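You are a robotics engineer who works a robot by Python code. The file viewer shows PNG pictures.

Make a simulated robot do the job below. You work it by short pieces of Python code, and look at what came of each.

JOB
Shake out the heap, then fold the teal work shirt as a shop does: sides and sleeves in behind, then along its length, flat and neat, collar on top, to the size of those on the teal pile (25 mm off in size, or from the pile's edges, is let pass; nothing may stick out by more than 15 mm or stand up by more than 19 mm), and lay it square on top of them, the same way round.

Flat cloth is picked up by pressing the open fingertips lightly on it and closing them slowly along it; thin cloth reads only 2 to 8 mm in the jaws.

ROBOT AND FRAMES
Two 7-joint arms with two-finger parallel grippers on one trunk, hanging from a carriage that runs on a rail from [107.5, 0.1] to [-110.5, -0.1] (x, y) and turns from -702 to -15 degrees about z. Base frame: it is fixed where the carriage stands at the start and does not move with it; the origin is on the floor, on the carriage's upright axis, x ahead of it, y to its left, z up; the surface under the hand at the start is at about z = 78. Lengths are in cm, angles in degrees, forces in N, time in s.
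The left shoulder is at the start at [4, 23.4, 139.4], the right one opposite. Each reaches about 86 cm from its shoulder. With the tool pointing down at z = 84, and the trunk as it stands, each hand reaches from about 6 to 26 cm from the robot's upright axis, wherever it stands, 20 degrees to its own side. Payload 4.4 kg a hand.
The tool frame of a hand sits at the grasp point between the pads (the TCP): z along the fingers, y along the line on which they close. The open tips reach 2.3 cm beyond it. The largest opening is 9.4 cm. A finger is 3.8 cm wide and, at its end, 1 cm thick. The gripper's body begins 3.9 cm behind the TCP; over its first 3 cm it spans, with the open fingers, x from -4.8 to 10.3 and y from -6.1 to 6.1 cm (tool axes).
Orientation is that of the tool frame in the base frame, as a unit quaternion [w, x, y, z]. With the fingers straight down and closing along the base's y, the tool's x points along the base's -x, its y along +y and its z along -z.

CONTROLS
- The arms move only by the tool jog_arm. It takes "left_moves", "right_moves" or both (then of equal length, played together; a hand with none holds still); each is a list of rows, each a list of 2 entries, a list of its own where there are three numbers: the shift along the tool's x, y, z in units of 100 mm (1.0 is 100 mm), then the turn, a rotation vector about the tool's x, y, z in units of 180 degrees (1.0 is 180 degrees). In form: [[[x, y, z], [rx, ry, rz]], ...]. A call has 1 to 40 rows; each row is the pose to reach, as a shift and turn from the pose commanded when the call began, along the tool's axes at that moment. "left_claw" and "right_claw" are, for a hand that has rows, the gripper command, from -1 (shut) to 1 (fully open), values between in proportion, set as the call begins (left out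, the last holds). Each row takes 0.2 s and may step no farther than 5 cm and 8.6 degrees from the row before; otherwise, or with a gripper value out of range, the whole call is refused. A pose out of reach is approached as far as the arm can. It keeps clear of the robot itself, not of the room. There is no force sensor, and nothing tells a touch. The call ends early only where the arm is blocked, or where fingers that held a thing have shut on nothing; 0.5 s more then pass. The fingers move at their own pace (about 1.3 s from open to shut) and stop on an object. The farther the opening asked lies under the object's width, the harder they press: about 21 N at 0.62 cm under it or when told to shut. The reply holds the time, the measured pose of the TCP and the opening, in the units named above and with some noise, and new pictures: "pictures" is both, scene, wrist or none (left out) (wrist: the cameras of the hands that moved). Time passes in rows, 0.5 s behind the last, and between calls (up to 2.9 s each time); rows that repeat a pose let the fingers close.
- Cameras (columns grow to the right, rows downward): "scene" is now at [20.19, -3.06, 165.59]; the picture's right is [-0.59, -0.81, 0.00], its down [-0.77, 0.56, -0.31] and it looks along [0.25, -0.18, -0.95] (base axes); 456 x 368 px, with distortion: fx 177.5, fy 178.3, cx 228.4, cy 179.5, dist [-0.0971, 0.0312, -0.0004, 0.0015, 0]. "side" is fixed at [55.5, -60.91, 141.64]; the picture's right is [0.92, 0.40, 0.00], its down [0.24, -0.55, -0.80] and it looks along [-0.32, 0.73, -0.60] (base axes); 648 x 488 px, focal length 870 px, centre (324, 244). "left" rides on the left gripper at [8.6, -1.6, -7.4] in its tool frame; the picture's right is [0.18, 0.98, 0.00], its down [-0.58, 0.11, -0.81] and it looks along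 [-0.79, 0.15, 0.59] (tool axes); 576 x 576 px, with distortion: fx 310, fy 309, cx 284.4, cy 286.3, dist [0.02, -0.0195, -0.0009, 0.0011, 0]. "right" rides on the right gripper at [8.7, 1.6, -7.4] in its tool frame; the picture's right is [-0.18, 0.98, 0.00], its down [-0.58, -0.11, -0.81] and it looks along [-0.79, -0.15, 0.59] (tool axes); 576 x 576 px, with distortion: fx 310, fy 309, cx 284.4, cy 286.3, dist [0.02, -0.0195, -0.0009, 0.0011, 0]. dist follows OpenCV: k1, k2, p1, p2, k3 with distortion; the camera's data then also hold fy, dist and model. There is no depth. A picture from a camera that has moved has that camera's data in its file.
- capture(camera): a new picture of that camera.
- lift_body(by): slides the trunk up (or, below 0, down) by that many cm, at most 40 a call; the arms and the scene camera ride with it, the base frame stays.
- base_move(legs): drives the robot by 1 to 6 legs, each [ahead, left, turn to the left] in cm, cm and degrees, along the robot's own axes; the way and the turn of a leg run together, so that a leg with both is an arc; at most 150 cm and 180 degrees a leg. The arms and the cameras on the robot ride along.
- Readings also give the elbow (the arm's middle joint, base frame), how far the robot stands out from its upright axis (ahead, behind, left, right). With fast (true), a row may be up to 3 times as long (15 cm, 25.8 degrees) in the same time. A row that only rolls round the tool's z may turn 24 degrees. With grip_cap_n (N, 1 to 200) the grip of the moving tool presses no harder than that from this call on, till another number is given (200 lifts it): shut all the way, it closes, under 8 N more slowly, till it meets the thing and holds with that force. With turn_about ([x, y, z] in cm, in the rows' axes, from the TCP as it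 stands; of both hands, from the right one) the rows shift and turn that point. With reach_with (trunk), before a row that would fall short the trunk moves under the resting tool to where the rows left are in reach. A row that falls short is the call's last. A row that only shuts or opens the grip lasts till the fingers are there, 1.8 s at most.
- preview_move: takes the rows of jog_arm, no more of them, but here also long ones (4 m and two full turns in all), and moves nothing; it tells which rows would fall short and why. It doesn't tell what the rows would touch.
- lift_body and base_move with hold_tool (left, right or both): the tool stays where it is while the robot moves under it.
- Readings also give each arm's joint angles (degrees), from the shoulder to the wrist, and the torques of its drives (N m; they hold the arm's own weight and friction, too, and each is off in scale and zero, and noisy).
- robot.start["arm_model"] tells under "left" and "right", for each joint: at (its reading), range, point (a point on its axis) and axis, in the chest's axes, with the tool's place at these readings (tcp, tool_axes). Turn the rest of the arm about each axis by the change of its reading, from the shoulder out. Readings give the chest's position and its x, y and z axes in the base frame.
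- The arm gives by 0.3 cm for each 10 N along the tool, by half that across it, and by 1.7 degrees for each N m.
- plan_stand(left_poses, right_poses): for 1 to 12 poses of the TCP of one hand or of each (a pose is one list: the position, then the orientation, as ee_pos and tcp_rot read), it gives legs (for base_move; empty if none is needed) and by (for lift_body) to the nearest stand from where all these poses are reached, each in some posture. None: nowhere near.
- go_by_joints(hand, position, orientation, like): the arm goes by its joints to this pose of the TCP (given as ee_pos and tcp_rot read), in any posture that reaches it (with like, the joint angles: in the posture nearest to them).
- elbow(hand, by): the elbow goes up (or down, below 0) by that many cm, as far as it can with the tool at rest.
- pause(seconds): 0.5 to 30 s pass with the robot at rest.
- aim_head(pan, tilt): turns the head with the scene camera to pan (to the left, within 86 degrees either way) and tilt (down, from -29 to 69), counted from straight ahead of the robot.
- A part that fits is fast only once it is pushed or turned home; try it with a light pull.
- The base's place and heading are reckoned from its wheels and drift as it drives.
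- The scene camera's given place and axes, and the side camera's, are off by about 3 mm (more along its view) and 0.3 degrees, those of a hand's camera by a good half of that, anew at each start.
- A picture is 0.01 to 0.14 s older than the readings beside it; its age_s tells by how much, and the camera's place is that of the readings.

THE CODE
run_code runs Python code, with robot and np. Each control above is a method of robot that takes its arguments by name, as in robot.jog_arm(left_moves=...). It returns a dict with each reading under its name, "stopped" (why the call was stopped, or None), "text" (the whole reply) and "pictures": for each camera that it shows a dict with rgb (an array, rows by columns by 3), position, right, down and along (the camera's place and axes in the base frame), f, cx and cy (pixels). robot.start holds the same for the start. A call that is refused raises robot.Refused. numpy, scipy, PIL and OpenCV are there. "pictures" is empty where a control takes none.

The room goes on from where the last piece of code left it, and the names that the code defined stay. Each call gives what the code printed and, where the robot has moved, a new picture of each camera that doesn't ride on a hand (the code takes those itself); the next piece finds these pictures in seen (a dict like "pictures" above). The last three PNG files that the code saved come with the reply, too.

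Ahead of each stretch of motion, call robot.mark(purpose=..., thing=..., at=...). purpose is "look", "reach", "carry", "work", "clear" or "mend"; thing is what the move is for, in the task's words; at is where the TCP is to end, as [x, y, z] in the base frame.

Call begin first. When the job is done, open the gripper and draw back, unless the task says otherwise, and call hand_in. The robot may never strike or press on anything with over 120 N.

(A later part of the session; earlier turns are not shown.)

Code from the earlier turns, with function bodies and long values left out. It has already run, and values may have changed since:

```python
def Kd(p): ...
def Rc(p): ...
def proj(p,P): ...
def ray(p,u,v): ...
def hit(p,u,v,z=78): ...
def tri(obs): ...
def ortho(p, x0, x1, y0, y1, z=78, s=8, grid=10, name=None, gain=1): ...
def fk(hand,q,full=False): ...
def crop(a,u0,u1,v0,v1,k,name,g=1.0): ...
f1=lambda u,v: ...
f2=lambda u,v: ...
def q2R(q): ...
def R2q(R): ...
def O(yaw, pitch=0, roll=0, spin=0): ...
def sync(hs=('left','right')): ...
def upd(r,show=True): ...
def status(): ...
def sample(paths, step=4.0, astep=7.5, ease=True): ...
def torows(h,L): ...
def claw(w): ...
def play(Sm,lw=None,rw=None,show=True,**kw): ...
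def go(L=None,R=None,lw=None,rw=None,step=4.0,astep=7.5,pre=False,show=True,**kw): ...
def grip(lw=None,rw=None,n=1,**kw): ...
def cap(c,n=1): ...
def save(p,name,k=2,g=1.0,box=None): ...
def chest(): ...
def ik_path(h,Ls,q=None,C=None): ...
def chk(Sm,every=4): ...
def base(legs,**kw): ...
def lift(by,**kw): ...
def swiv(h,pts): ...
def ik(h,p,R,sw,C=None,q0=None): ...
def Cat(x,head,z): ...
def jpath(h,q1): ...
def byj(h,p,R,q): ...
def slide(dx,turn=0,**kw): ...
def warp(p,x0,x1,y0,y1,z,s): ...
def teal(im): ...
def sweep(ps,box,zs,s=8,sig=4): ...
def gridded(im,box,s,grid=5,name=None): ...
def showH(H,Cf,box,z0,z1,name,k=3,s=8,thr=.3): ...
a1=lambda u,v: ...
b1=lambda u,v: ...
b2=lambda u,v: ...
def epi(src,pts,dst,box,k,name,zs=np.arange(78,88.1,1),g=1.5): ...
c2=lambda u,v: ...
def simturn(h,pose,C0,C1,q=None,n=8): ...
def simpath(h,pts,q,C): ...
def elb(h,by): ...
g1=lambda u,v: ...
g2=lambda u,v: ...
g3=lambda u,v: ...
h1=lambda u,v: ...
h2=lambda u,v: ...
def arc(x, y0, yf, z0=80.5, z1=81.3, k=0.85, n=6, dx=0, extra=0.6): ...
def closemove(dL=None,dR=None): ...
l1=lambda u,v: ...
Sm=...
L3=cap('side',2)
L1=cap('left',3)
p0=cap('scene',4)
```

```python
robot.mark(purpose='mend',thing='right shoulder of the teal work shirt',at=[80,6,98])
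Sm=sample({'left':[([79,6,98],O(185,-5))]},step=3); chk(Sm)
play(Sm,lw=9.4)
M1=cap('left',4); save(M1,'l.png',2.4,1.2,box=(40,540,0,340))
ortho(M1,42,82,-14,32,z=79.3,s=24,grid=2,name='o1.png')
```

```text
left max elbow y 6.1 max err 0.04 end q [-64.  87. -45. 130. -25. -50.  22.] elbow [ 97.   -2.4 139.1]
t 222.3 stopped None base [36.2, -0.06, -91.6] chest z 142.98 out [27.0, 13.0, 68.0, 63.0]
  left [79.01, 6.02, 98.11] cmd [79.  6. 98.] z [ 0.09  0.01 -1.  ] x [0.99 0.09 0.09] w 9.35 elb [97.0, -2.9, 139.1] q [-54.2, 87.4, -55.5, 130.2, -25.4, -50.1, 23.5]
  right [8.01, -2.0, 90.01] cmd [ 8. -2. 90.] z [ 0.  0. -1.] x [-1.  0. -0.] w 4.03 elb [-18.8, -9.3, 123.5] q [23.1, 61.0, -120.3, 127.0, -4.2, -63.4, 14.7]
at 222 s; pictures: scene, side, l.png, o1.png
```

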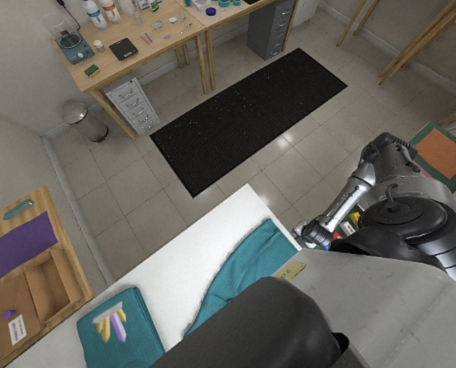

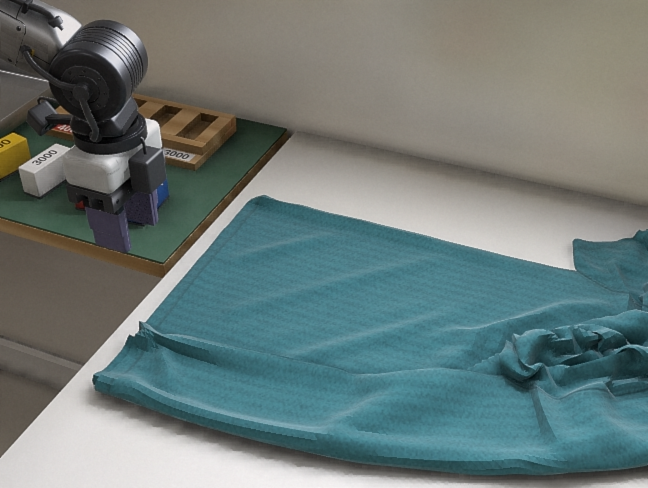

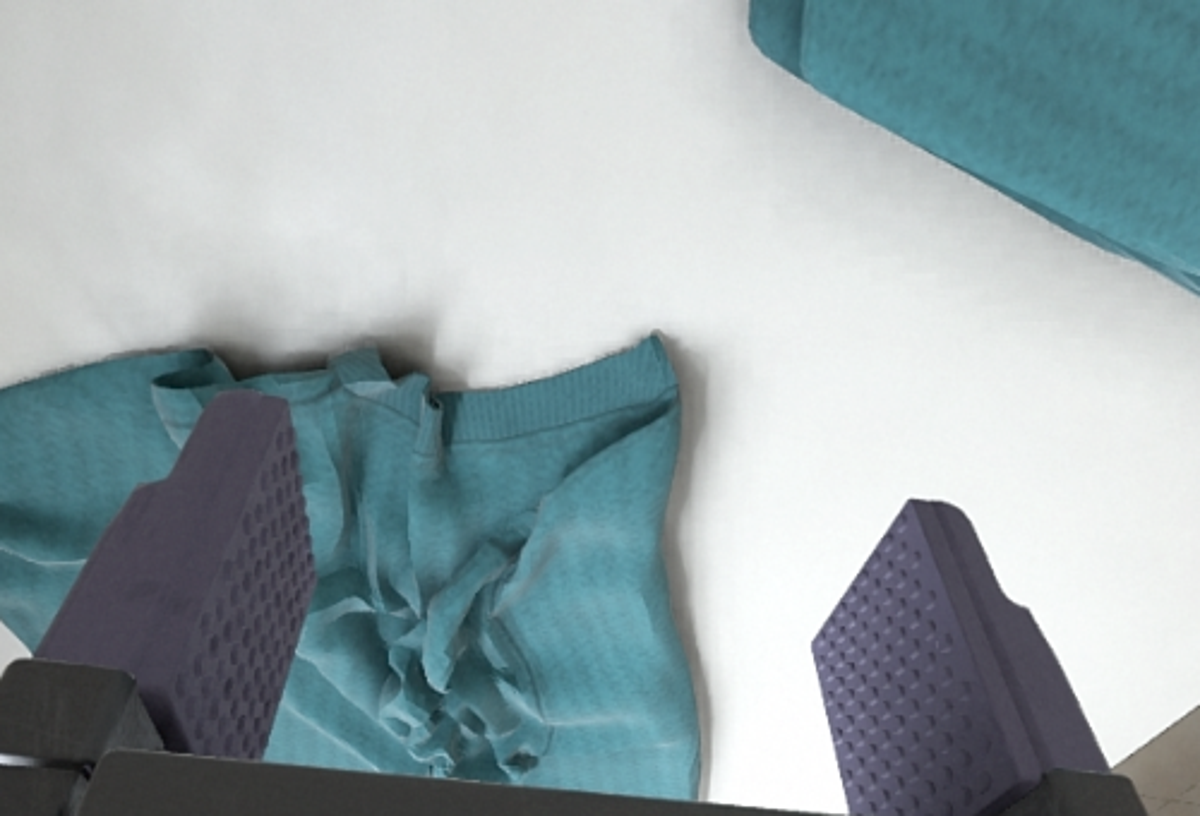

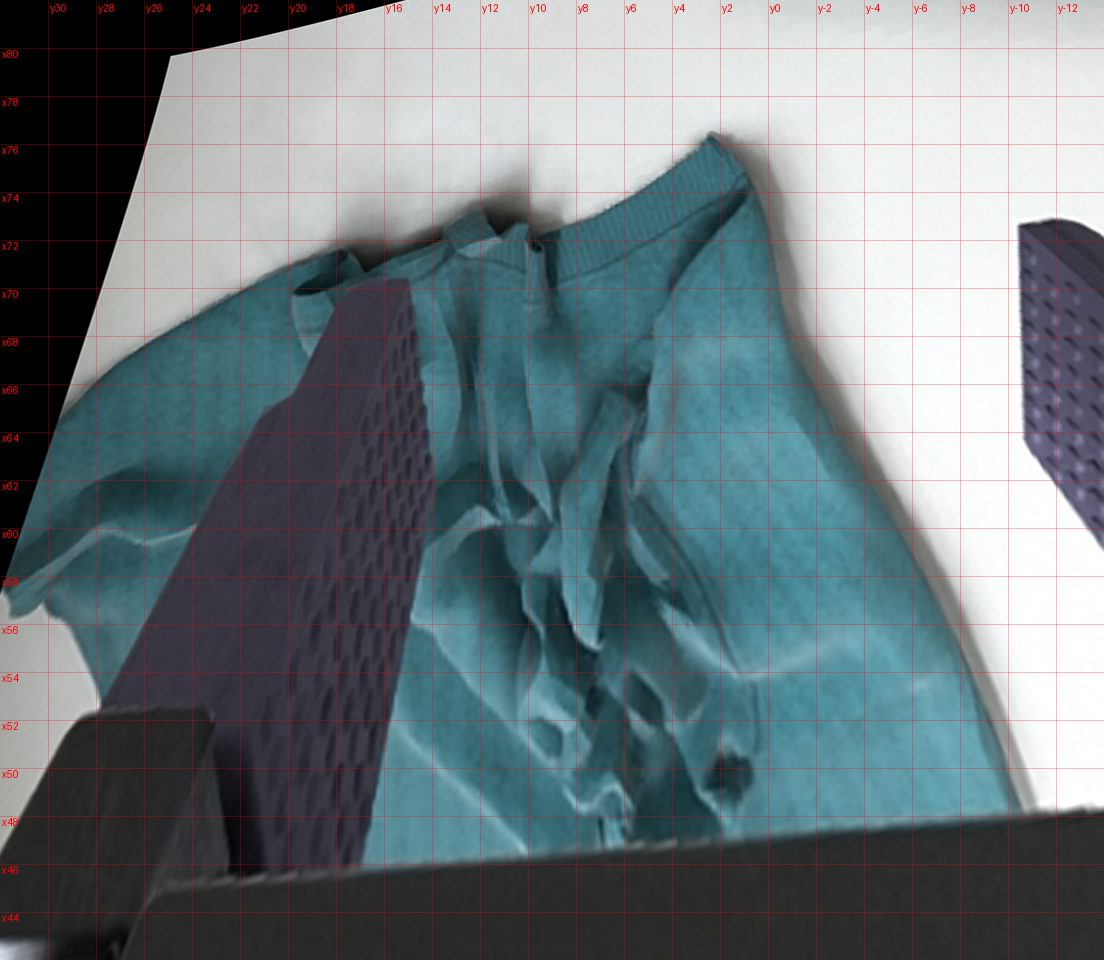

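```python
robot.mark(purpose='mend',thing='collar of the teal work shirt',at=[76.3,-9.6,81])
Sm=sample({'left':[([74.5,1.8,86],O(190)),([74.0,1.7,80.55],None)]},step=3); chk(Sm)
play(Sm,lw=4,show=False)
grip(lw=0)
go(L=[([74.6,-0.5,82],None),([76.6,-9.4,81.5],O(178))],step=2)
p0=cap('scene',4); ortho(p0,0,90,-36,12,z=78.7,s=13,grid=5,name='o.png',gain=1.3)
save(cap('left'),'l.png',2,1.2,box=(40,540,0,340))
```

```text
left max elbow y 5.2 max err 0.04 end q [-34.  60. -55. 103.  -4. -37.  -2.] elbow [ 90.9   5.2 124.5]
t 225.2 stopped None base [36.2, -0.06, -91.6] chest z 143.15 out [27.0, 11.0, 63.0, 62.0]
  left [74.01, 1.69, 80.71] cmd [74.   1.7 80.6] z [ 0.  0. -1.] x [0.99 0.17 0.  ] w 0.42 elb [91.3, 3.7, 124.6] q [-29.9, 61.0, -60.6, 102.6, -5.5, -37.7, 1.6]
  right [8.01, -2.01, 90.01] cmd [ 8. -2. 90.] z [ 0.  0. -1.] x [-1.  0. -0.] w 4.03 elb [-18.7, -9.3, 123.6] q [23.1, 60.9, -120.2, 126.6, -4.2, -63.2, 14.8]
t 227.1 stopped None base [36.2, -0.06, -91.6] chest z 143.15 out [27.0, 9.0, 64.0, 62.0]
  left [76.67, -9.45, 81.57] cmd [76.6 -9.4 81.5] z [ 0.    0.01 -1.  ] x [ 1.   -0.03  0.  ] w 0.42 elb [92.7, -2.7, 125.4] q [-12.1, 65.9, -66.7, 102.8, 15.8, -37.8, -22.6]
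  right [8.01, -2.01, 90.02] cmd [ 8. -2. 90.] z [ 0.  0. -1.] x [-1.  0. -0.] w 4.03 elb [-18.7, -9.3, 123.6] q [23.1, 60.9, -120.2, 126.6, -4.2, -63.2, 14.8]
at 227 s; pictures: scene, side, o.png, l.png
```

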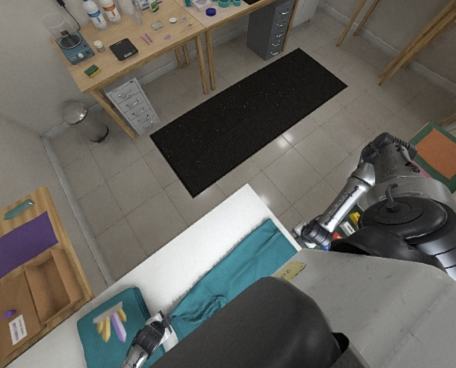

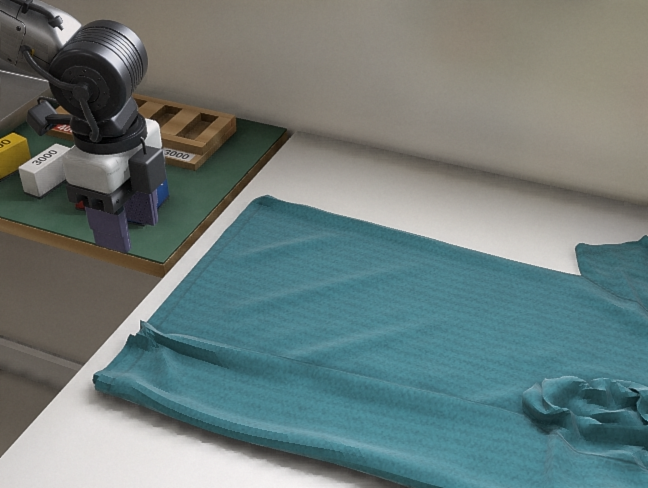

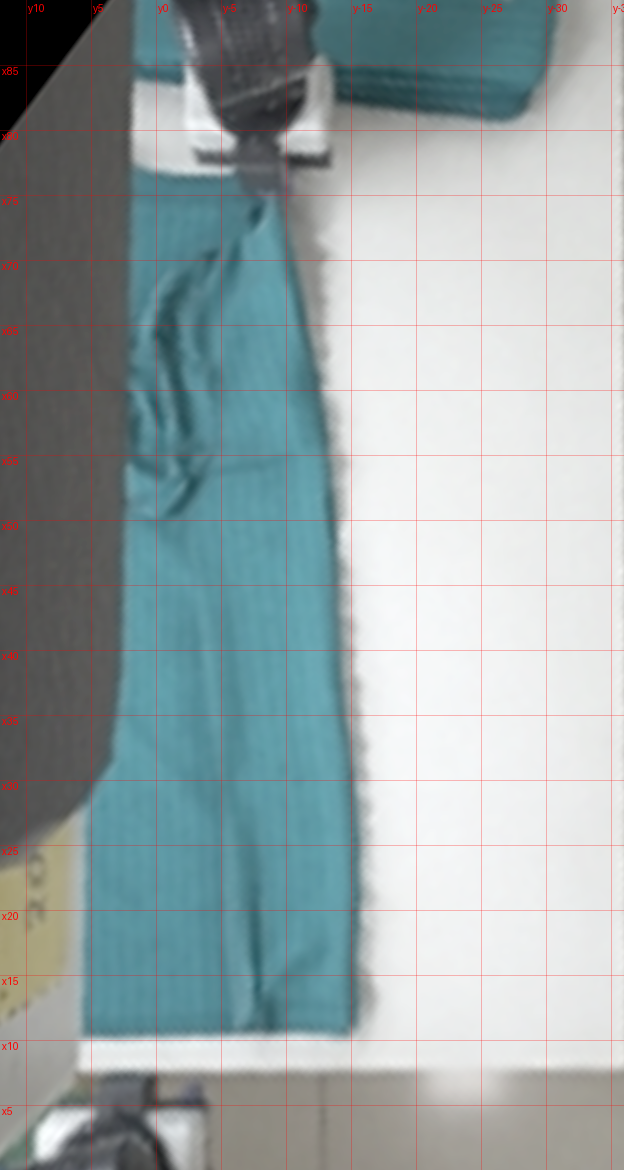

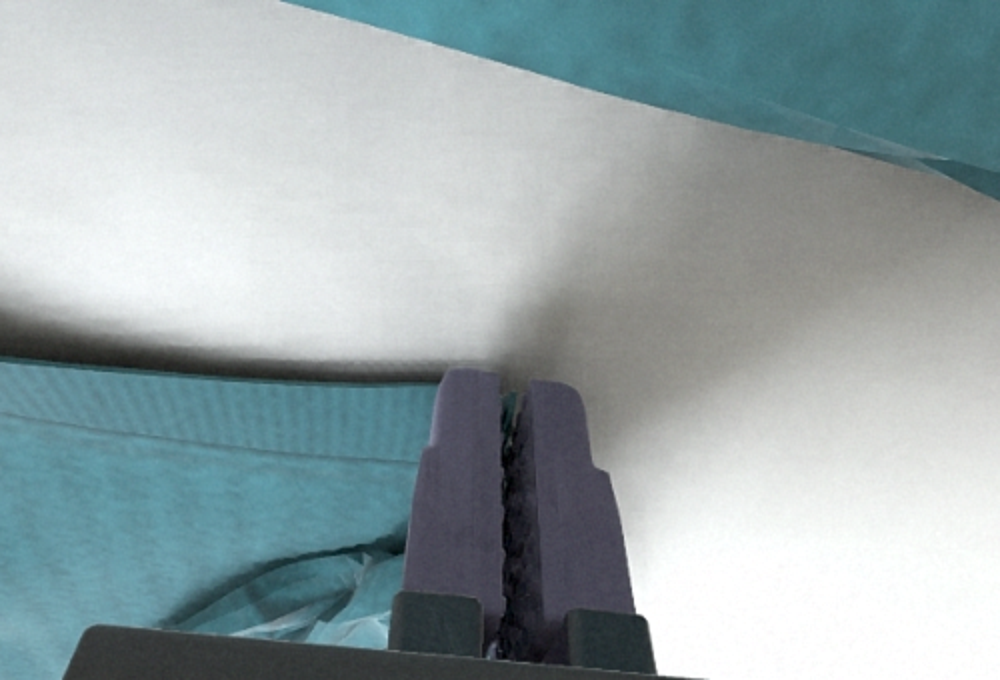

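```python
go(L=[([76.6,-9.2,80.9],None)],show=False)
grip(lw=3,show=False)
robot.mark(purpose='mend',thing='right sleeve and hem corner of the teal work shirt',at=[63,0,91])
Sm=sample({'left':[([76.6,-9.5,86],None),([63,-1,91],O(180))],'right':[([8,-4,89],None),([9,-6.5,87],None)]},step=3); chk(Sm)
play(Sm,lw=7)
M1=cap('left',4); save(M1,'l.png',3,1.2,box=(100,500,0,340))
M2=cap('right',3); save(M2,'r.png',2,1.4,box=(40,540,0,340))
M3=cap('side',3); save(M3,'s.png',8,1.3,box=(508,648,355,488))
```

```text
left max elbow y 2.2 max err 0.04 end q [-24.  61. -68. 129.  -5. -65.  -7.] elbow [ 91.1   2.2 123.7]
right max elbow y -9.6 max err 0.04 end q [  27.   57. -118.  121.    3.  -60.   12.] elbow [-17.1 -11.9 122.1]
t 231.0 stopped None base [36.2, -0.06, -91.6] chest z 143.03 out [27.0, 9.0, 62.0, 61.0]
  left [62.98, -1.06, 91.06] cmd [63. -1. 91.] z [ 0.01  0.   -1.  ] x [ 1.   -0.    0.01] w 6.99 elb [91.1, 2.2, 123.5] q [-23.9, 60.8, -68.1, 128.9, -4.9, -66.0, -7.4]
  right [9.03, -6.52, 87.06] cmd [ 9.  -6.5 87. ] z [ 0.  0. -1.] x [-1.  0. -0.] w 4.03 elb [-17.2, -12.1, 122.1] q [27.9, 56.6, -119.0, 121.1, 3.4, -60.2, 12.5]
at 231 s; pictures: scene, side, l.png, r.png, s.png
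```

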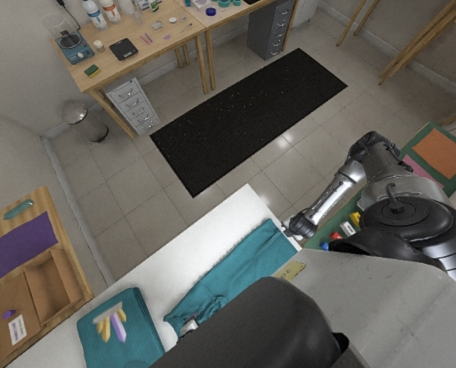

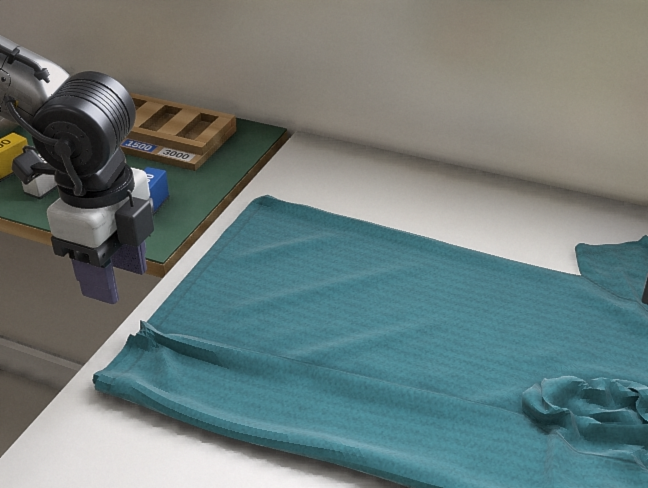

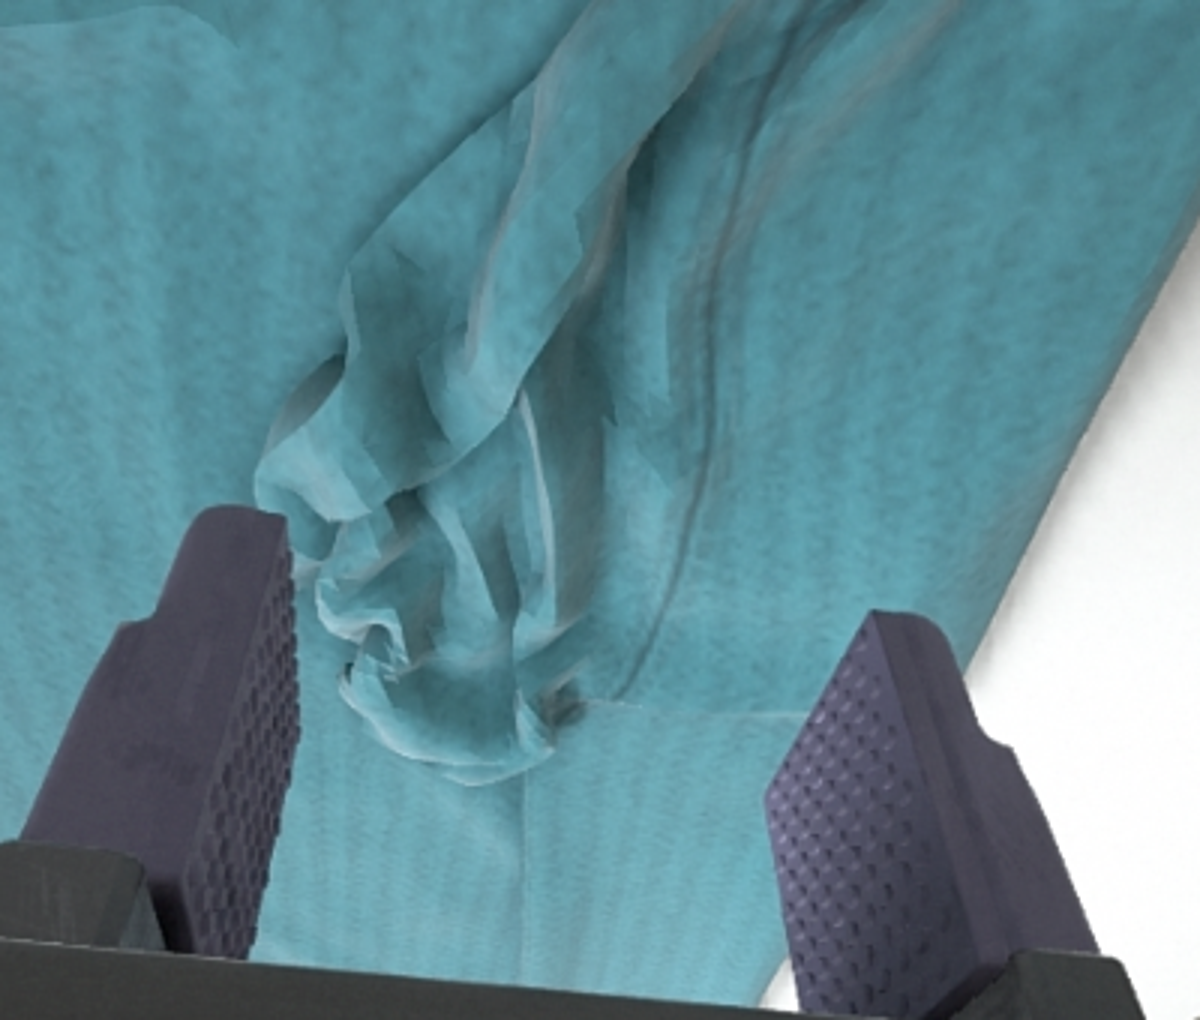

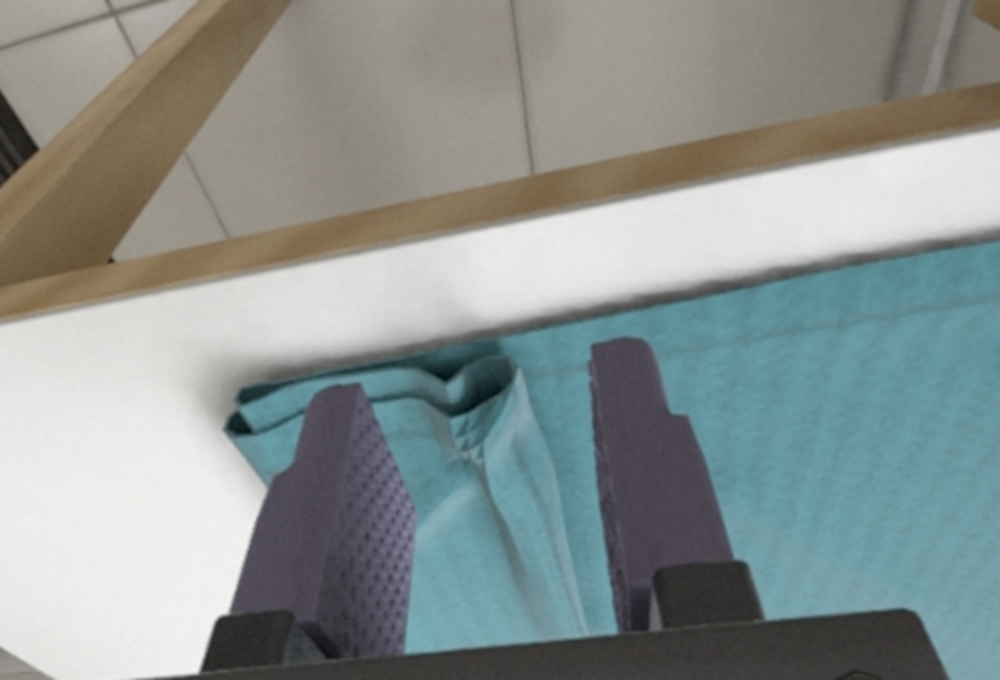

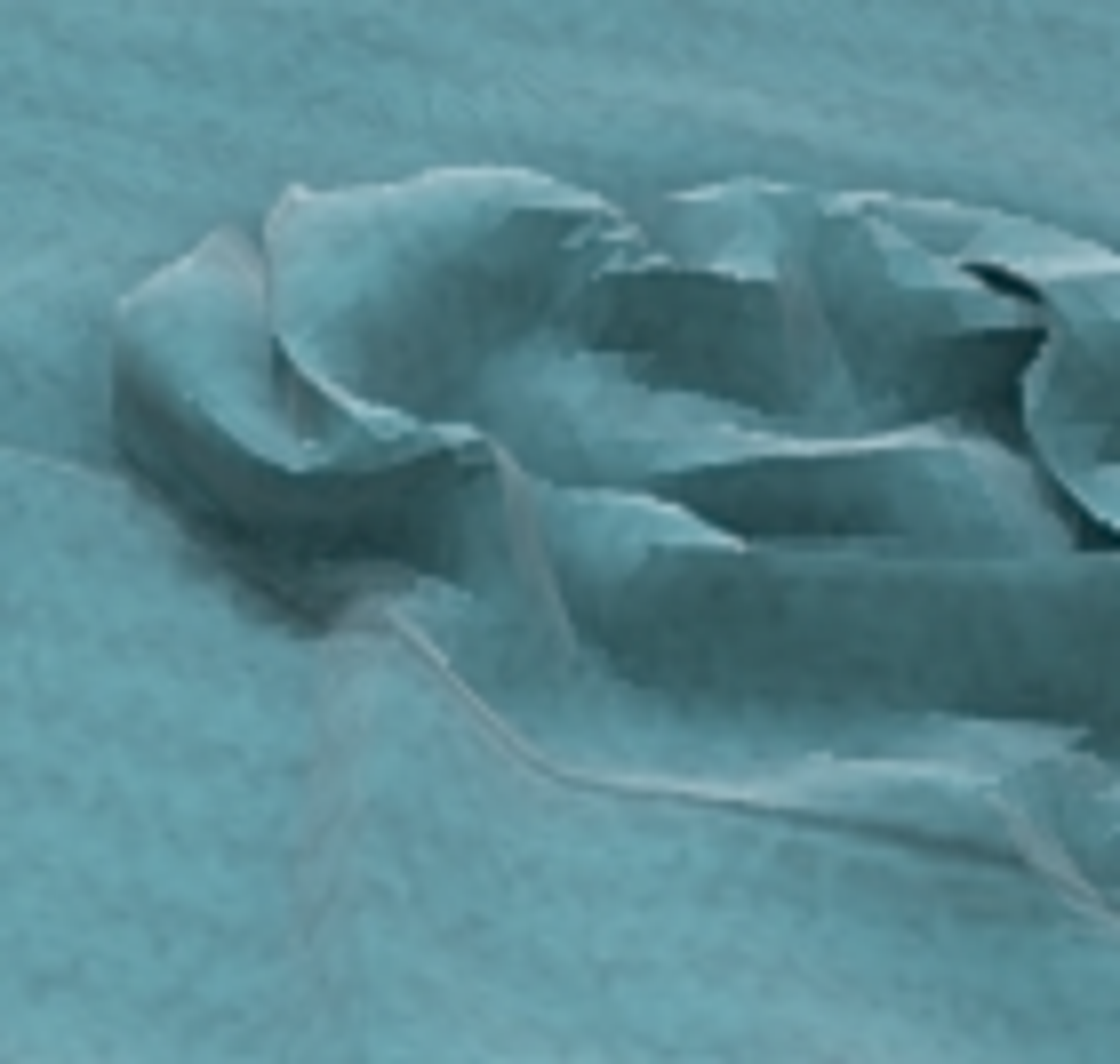

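```python
m1=lambda u,v:(M1,u/3+100-.5,v/3-.5); m2=lambda u,v:(M2,u/2+40-.5,v/2-.5)
pts=[m1(258,480),m1(340,520),m1(345,275),m1(318,590),m1(345,690),m1(470,783),m1(510,408)]
epi(M1,pts,M3,(508,648,355,488),8,'e1.png',zs=np.arange(78,84.1,1),g=1.3)
ortho(M1,46,70,-14,10,z=80,s=36,grid=2,name='o1.png')
print(tri([m2(520,368),(M3,141,321)]))
ortho(M2,6,24,-18,0,z=79.5,s=36,grid=2,name='o2.png',gain=1.2)
```

```text
(array([10.7895509 , -5.97727944, 79.98747697]), [0.024648681535137773, 0.02464868153513718])
at 231 s; pictures: e1.png, o1.png, o2.png
```

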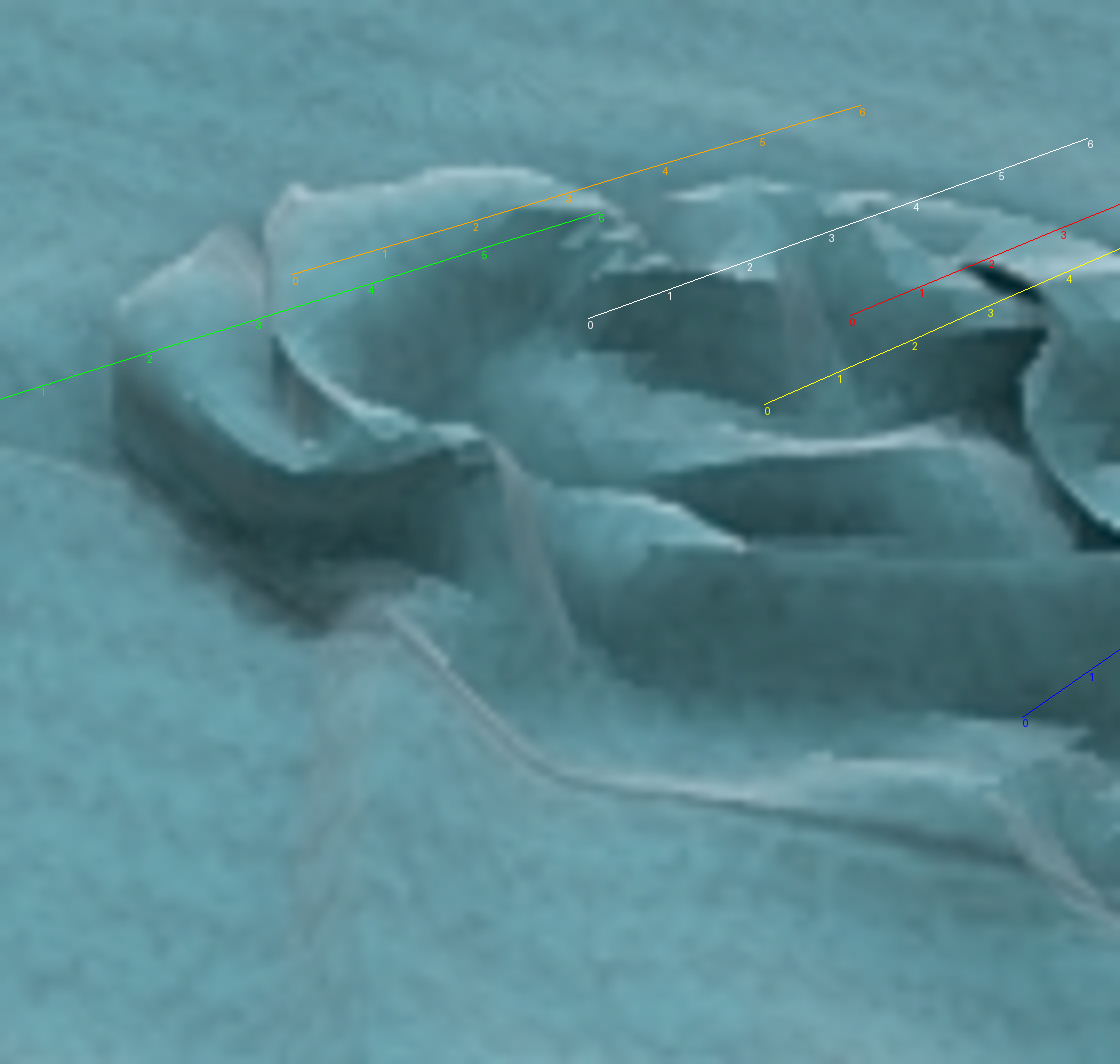

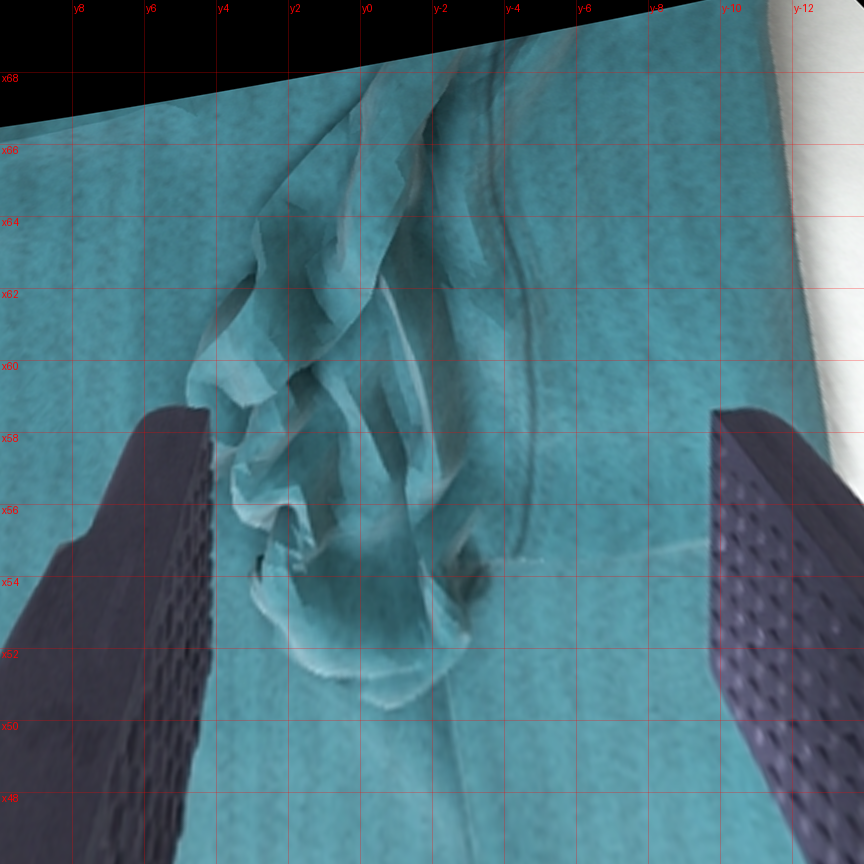

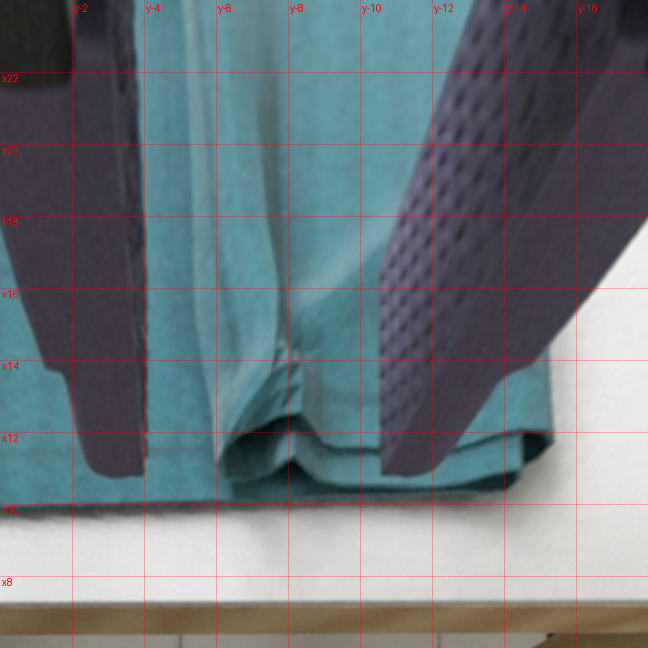

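```python
Sm=sample({'left':[([60.3,3.6,86],O(158)),([60.2,3.6,81.3],None)],'right':[([12.4,-6.8,84.5],None),([12.5,-6.8,81.3],None)]},step=2.5); chk(Sm)
play(Sm,lw=3.8,rw=3.2,show=False)
save(cap('left'),'l0.png',2,1.2,box=(40,540,0,340))
grip(lw=0,rw=0)
Sm=sample({'left':[([60.4,1,88],O(162)),([61,-8,95.5],O(172)),([61.3,-18,98],O(185))],'right':[([12.4,-8,84],None),([12.3,-11.5,86.5],None),([12.2,-16,87.5],None)]},step=2.5); chk(Sm)
play(Sm)
p0=cap('scene',3); save(p0,'s.png',5,1.3,box=(100,330,160,368))
save(cap('left'),'l.png',2,1.2,box=(40,540,0,340))
```

```text
left max elbow y 3.6 max err 0.05 end q [-20.  49. -76. 108. -12. -58. -23.] elbow [ 86.1   3.5 117.5]
right max elbow y -12.3 max err 0.03 end q [  25.   47. -117.  110.    5.  -58.   15.] elbow [-12.8 -13.2 117.3]
t 234.0 stopped None base [36.2, -0.06, -91.6] chest z 143.0 out [27.0, 11.0, 57.0, 57.0]
  left [60.21, 3.6, 81.42] cmd [60.2  3.6 81.3] z [ 0.  0. -1.] x [ 0.93 -0.37  0.  ] w 0.42 elb [86.1, 3.7, 117.6] q [-20.6, 48.9, -76.1, 108.6, -11.7, -58.0, -23.6]
  right [12.52, -6.9, 81.33] cmd [12.5 -6.8 81.3] z [ 0. -0. -1.] x [-1. -0. -0.] w 0.27 elb [-12.8, -13.3, 117.3] q [25.1, 46.7, -117.6, 109.7, 4.6, -58.1, 14.8]
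left max elbow y 3.6 max err 0.04 end q [ -4.  60. -56. 137.  25. -82. -16.] elbow [ 90.6  -5.5 121.7]
right max elbow y -13.3 max err 0.02 end q [  38.   51. -116.  119.   19.  -61.    6.] elbow [-14.9 -17.6 121.9]
t 237.1 stopped None base [36.21, -0.06, -91.6] chest z 143.01 out [27.0, 9.0, 62.0, 58.0]
  left [61.25, -18.04, 98.03] cmd [ 61.3 -18.   98. ] z [-0.    0.01 -1.  ] x [1.   0.09 0.  ] w 0.42 elb [90.5, -5.4, 121.5] q [-4.2, 59.2, -55.5, 136.9, 25.6, -82.1, -16.2]
  right [12.24, -16.06, 87.51] cmd [ 12.2 -16.   87.5] z [ 0.  0. -1.] x [-1.  0. -0.] w 0.27 elb [-14.9, -17.6, 121.9] q [38.1, 51.1, -115.4, 118.7, 19.5, -61.1, 5.4]
at 238 s; pictures: scene, side, l0.png, s.png, l.png
```

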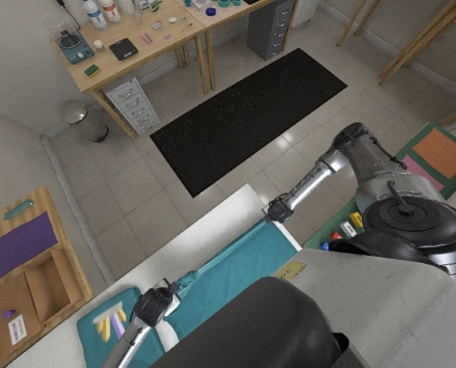

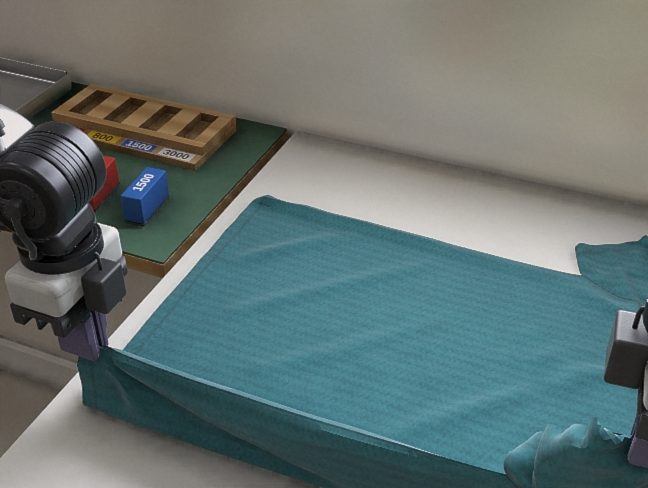

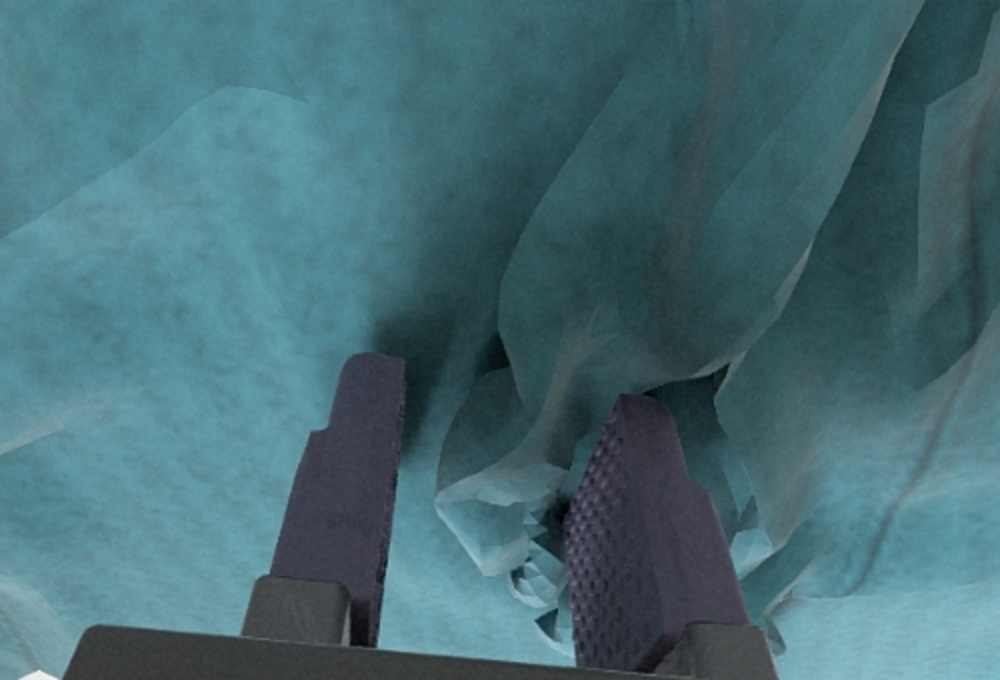

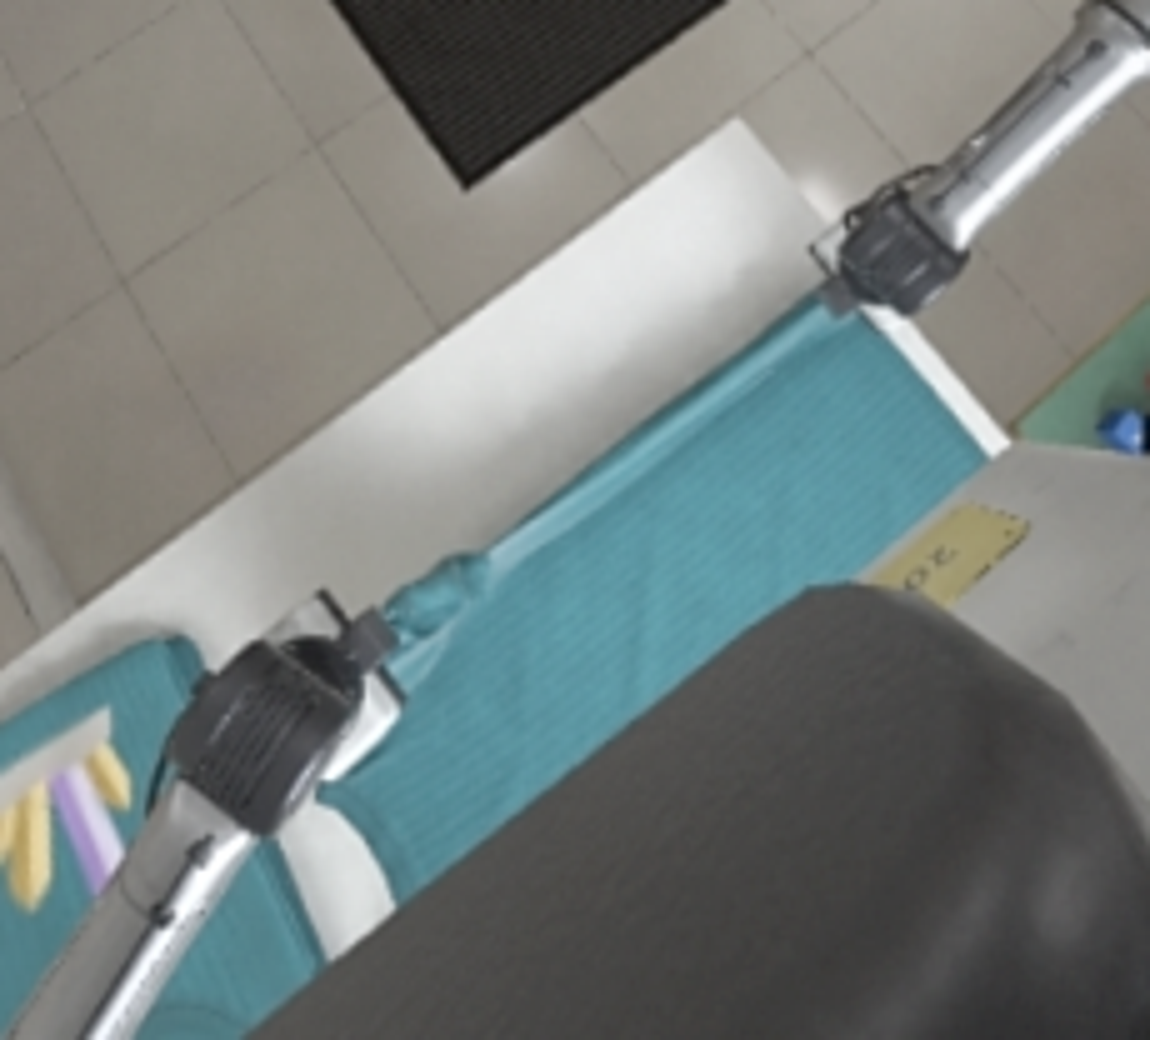

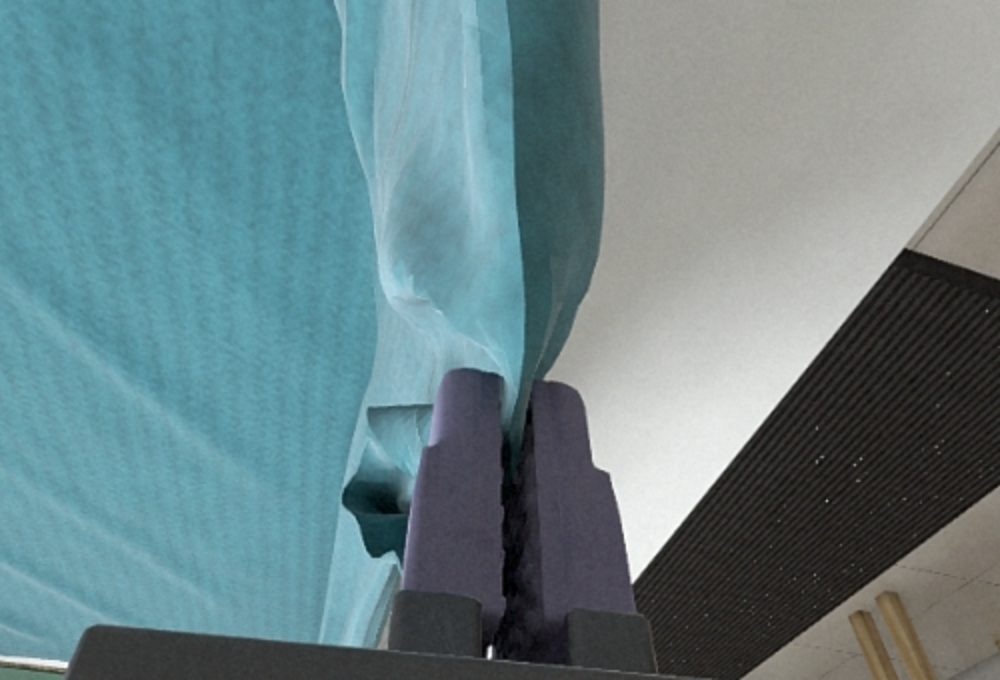

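```python
robot.mark(purpose='work',thing='right side and sleeve of the teal work shirt: fold in',at=[61.5,0,82])
Sm=sample({'left':[([61.5,-10,96],O(172)),([61.7,-4,90.5],O(160)),([61.8,-1.8,85],O(152))],'right':[([12.2,-12.5,86.8],None),([12.2,-9.6,84.5],None),([12.2,-8.4,82.5],None)]},step=2.2); chk(Sm)
play(Sm)
p0=cap('scene',4); ortho(p0,0,90,-36,12,z=78.7,s=13,grid=5,name='o.png',gain=1.3)
p3=cap('side',2); ortho(p3,5,65,-30,30,z=78.7,s=16,grid=5,name='o3.png',gain=1.3)
save(cap('left'),'l.png',2,1.2,box=(40,540,0,340))
```

```text
left max elbow y 0.8 max err 0.03 end q [-16.  55. -74. 117.  -4. -61. -34.] elbow [ 88.6   0.8 119.7]
right max elbow y -13.9 max err 0.02 end q [  27.   48. -117.  112.    7.  -59.   13.] elbow [-13.4 -13.9 118.2]
t 240.9 stopped None base [36.2, -0.06, -91.6] chest z 143.07 out [27.0, 9.0, 60.0, 57.0]
  left [61.82, -1.8, 85.04] cmd [61.8 -1.8 85. ] z [ 0. -0. -1.] x [ 0.88 -0.47  0.  ] w 0.42 elb [88.6, 0.8, 119.7] q [-16.4, 54.7, -74.1, 117.3, -3.9, -61.2, -33.8]
  right [12.21, -8.45, 82.5] cmd [12.2 -8.4 82.5] z [ 0.  0. -1.] x [-1.  0. -0.] w 0.27 elb [-13.4, -14.0, 118.3] q [27.4, 48.0, -117.5, 111.7, 6.9, -58.4, 13.2]
at 241 s; pictures: scene, side, o.png, o3.png, l.png
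```

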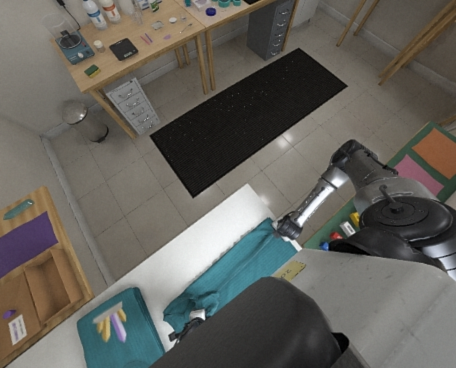

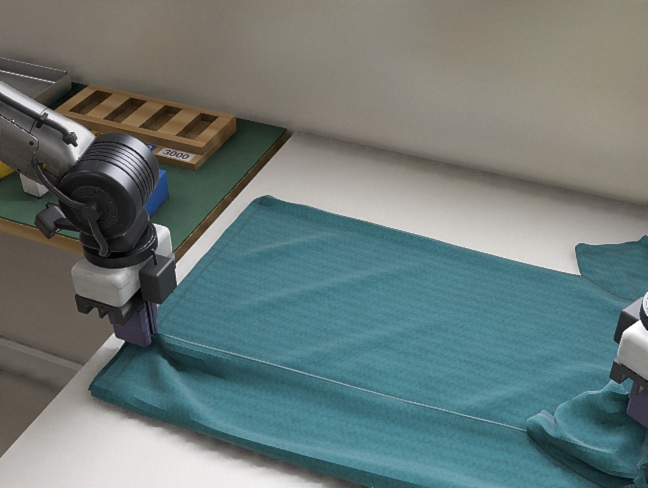

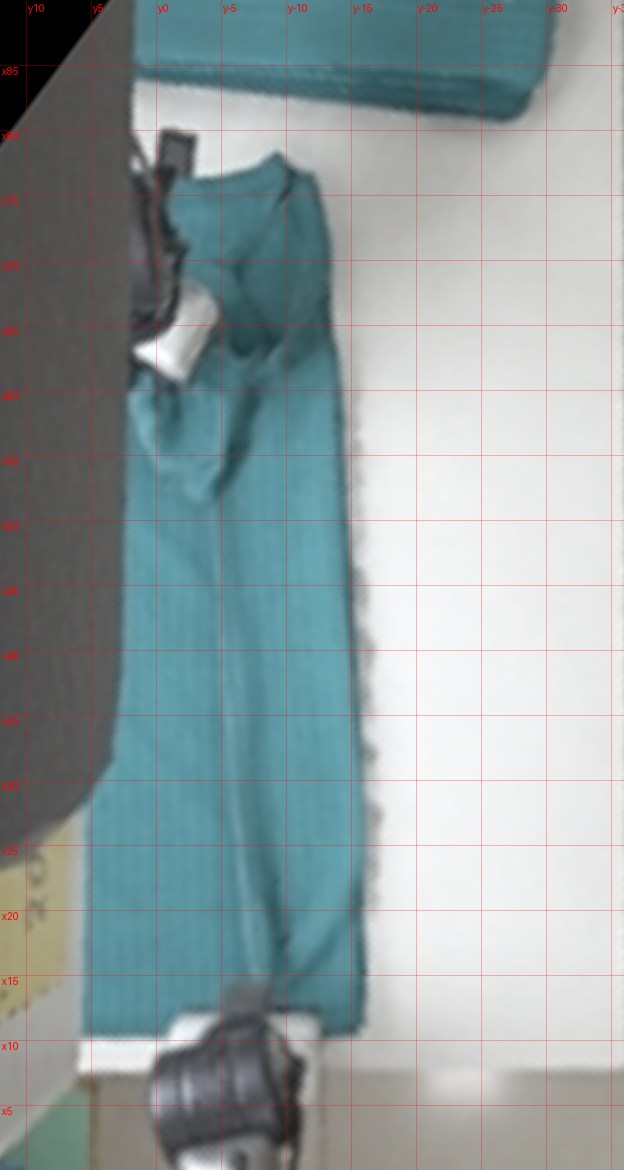

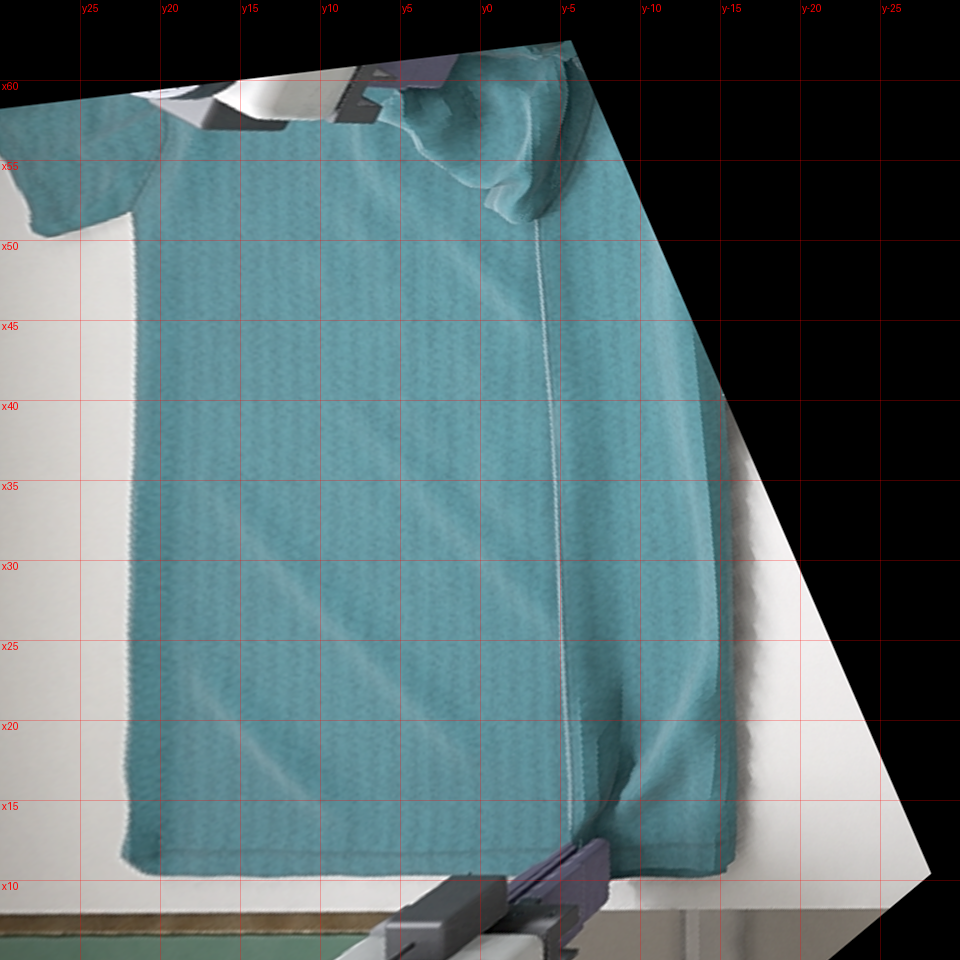

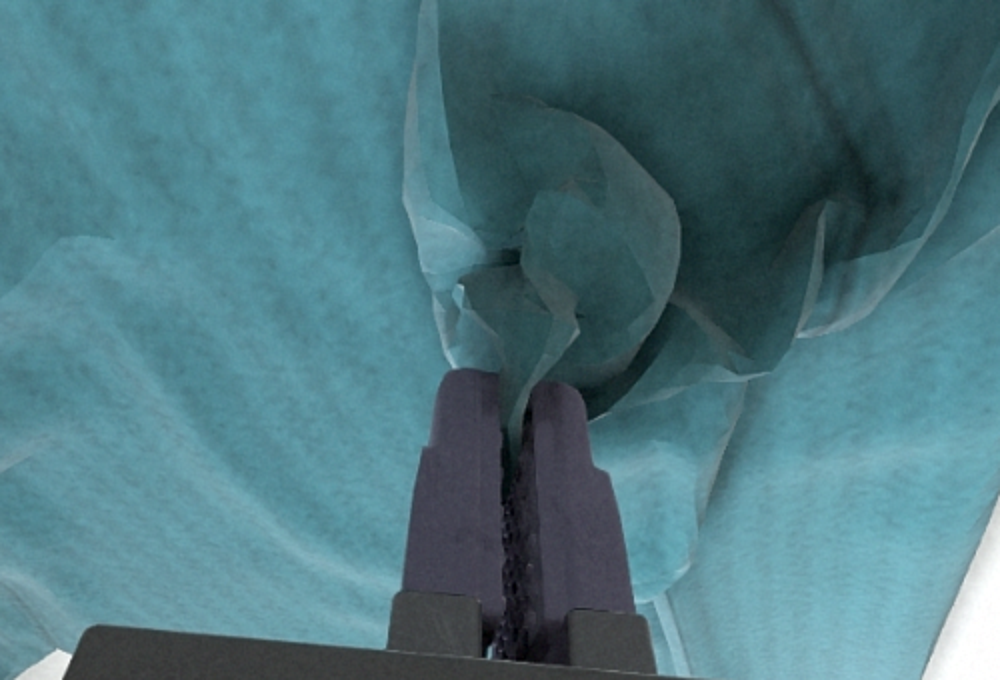

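```python
robot.mark(purpose='mend',thing='right side and sleeve of the teal work shirt: set the fold straight',at=[61.3,-7,87])
Sm=sample({'left':[([61.5,-7,92],O(165)),([61.3,-17,95],O(185)),([61,-27,90],O(205)),([61,-31.5,84.5],O(212))],'right':[([12.2,-10.5,85.3],None),([12.2,-16,87.3],None),([12.2,-21,85.5],None),([12.2,-23,83],None)]},step=2.5); chk(Sm)
play(Sm)
p0=cap('scene',4); ortho(p0,0,90,-42,12,z=78.7,s=13,grid=5,name='o.png',gain=1.3)
save(cap('left'),'l.png',2,1.2,box=(40,540,0,340))
```

```text
left max elbow y 0.7 max err 0.03 end q [  5.  40. -49.  99.  30. -72. -12.] elbow [ 81.8  -9.6 113.1]
right max elbow y -14.1 max err 0.03 end q [  42.   45. -114.  104.   29.  -53.   -1.] elbow [-12.1 -20.9 121. ]
t 244.9 stopped None base [36.2, -0.06, -91.6] chest z 142.96 out [36.0, 9.0, 54.0, 56.0]
  left [61.01, -31.49, 84.49] cmd [ 61.  -31.5  84.5] z [-0. -0. -1.] x [ 0.85  0.53 -0.  ] w 0.42 elb [82.1, -9.8, 113.3] q [5.4, 40.6, -50.3, 99.5, 30.7, -72.0, -10.9]
  right [12.24, -23.03, 83.02] cmd [ 12.2 -23.   83. ] z [ 0.  0. -1.] x [-1.  0. -0.] w 0.27 elb [-12.2, -20.8, 120.9] q [41.6, 45.2, -113.9, 104.5, 29.3, -53.1, -1.8]
at 245 s; pictures: scene, side, o.png, l.png
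```

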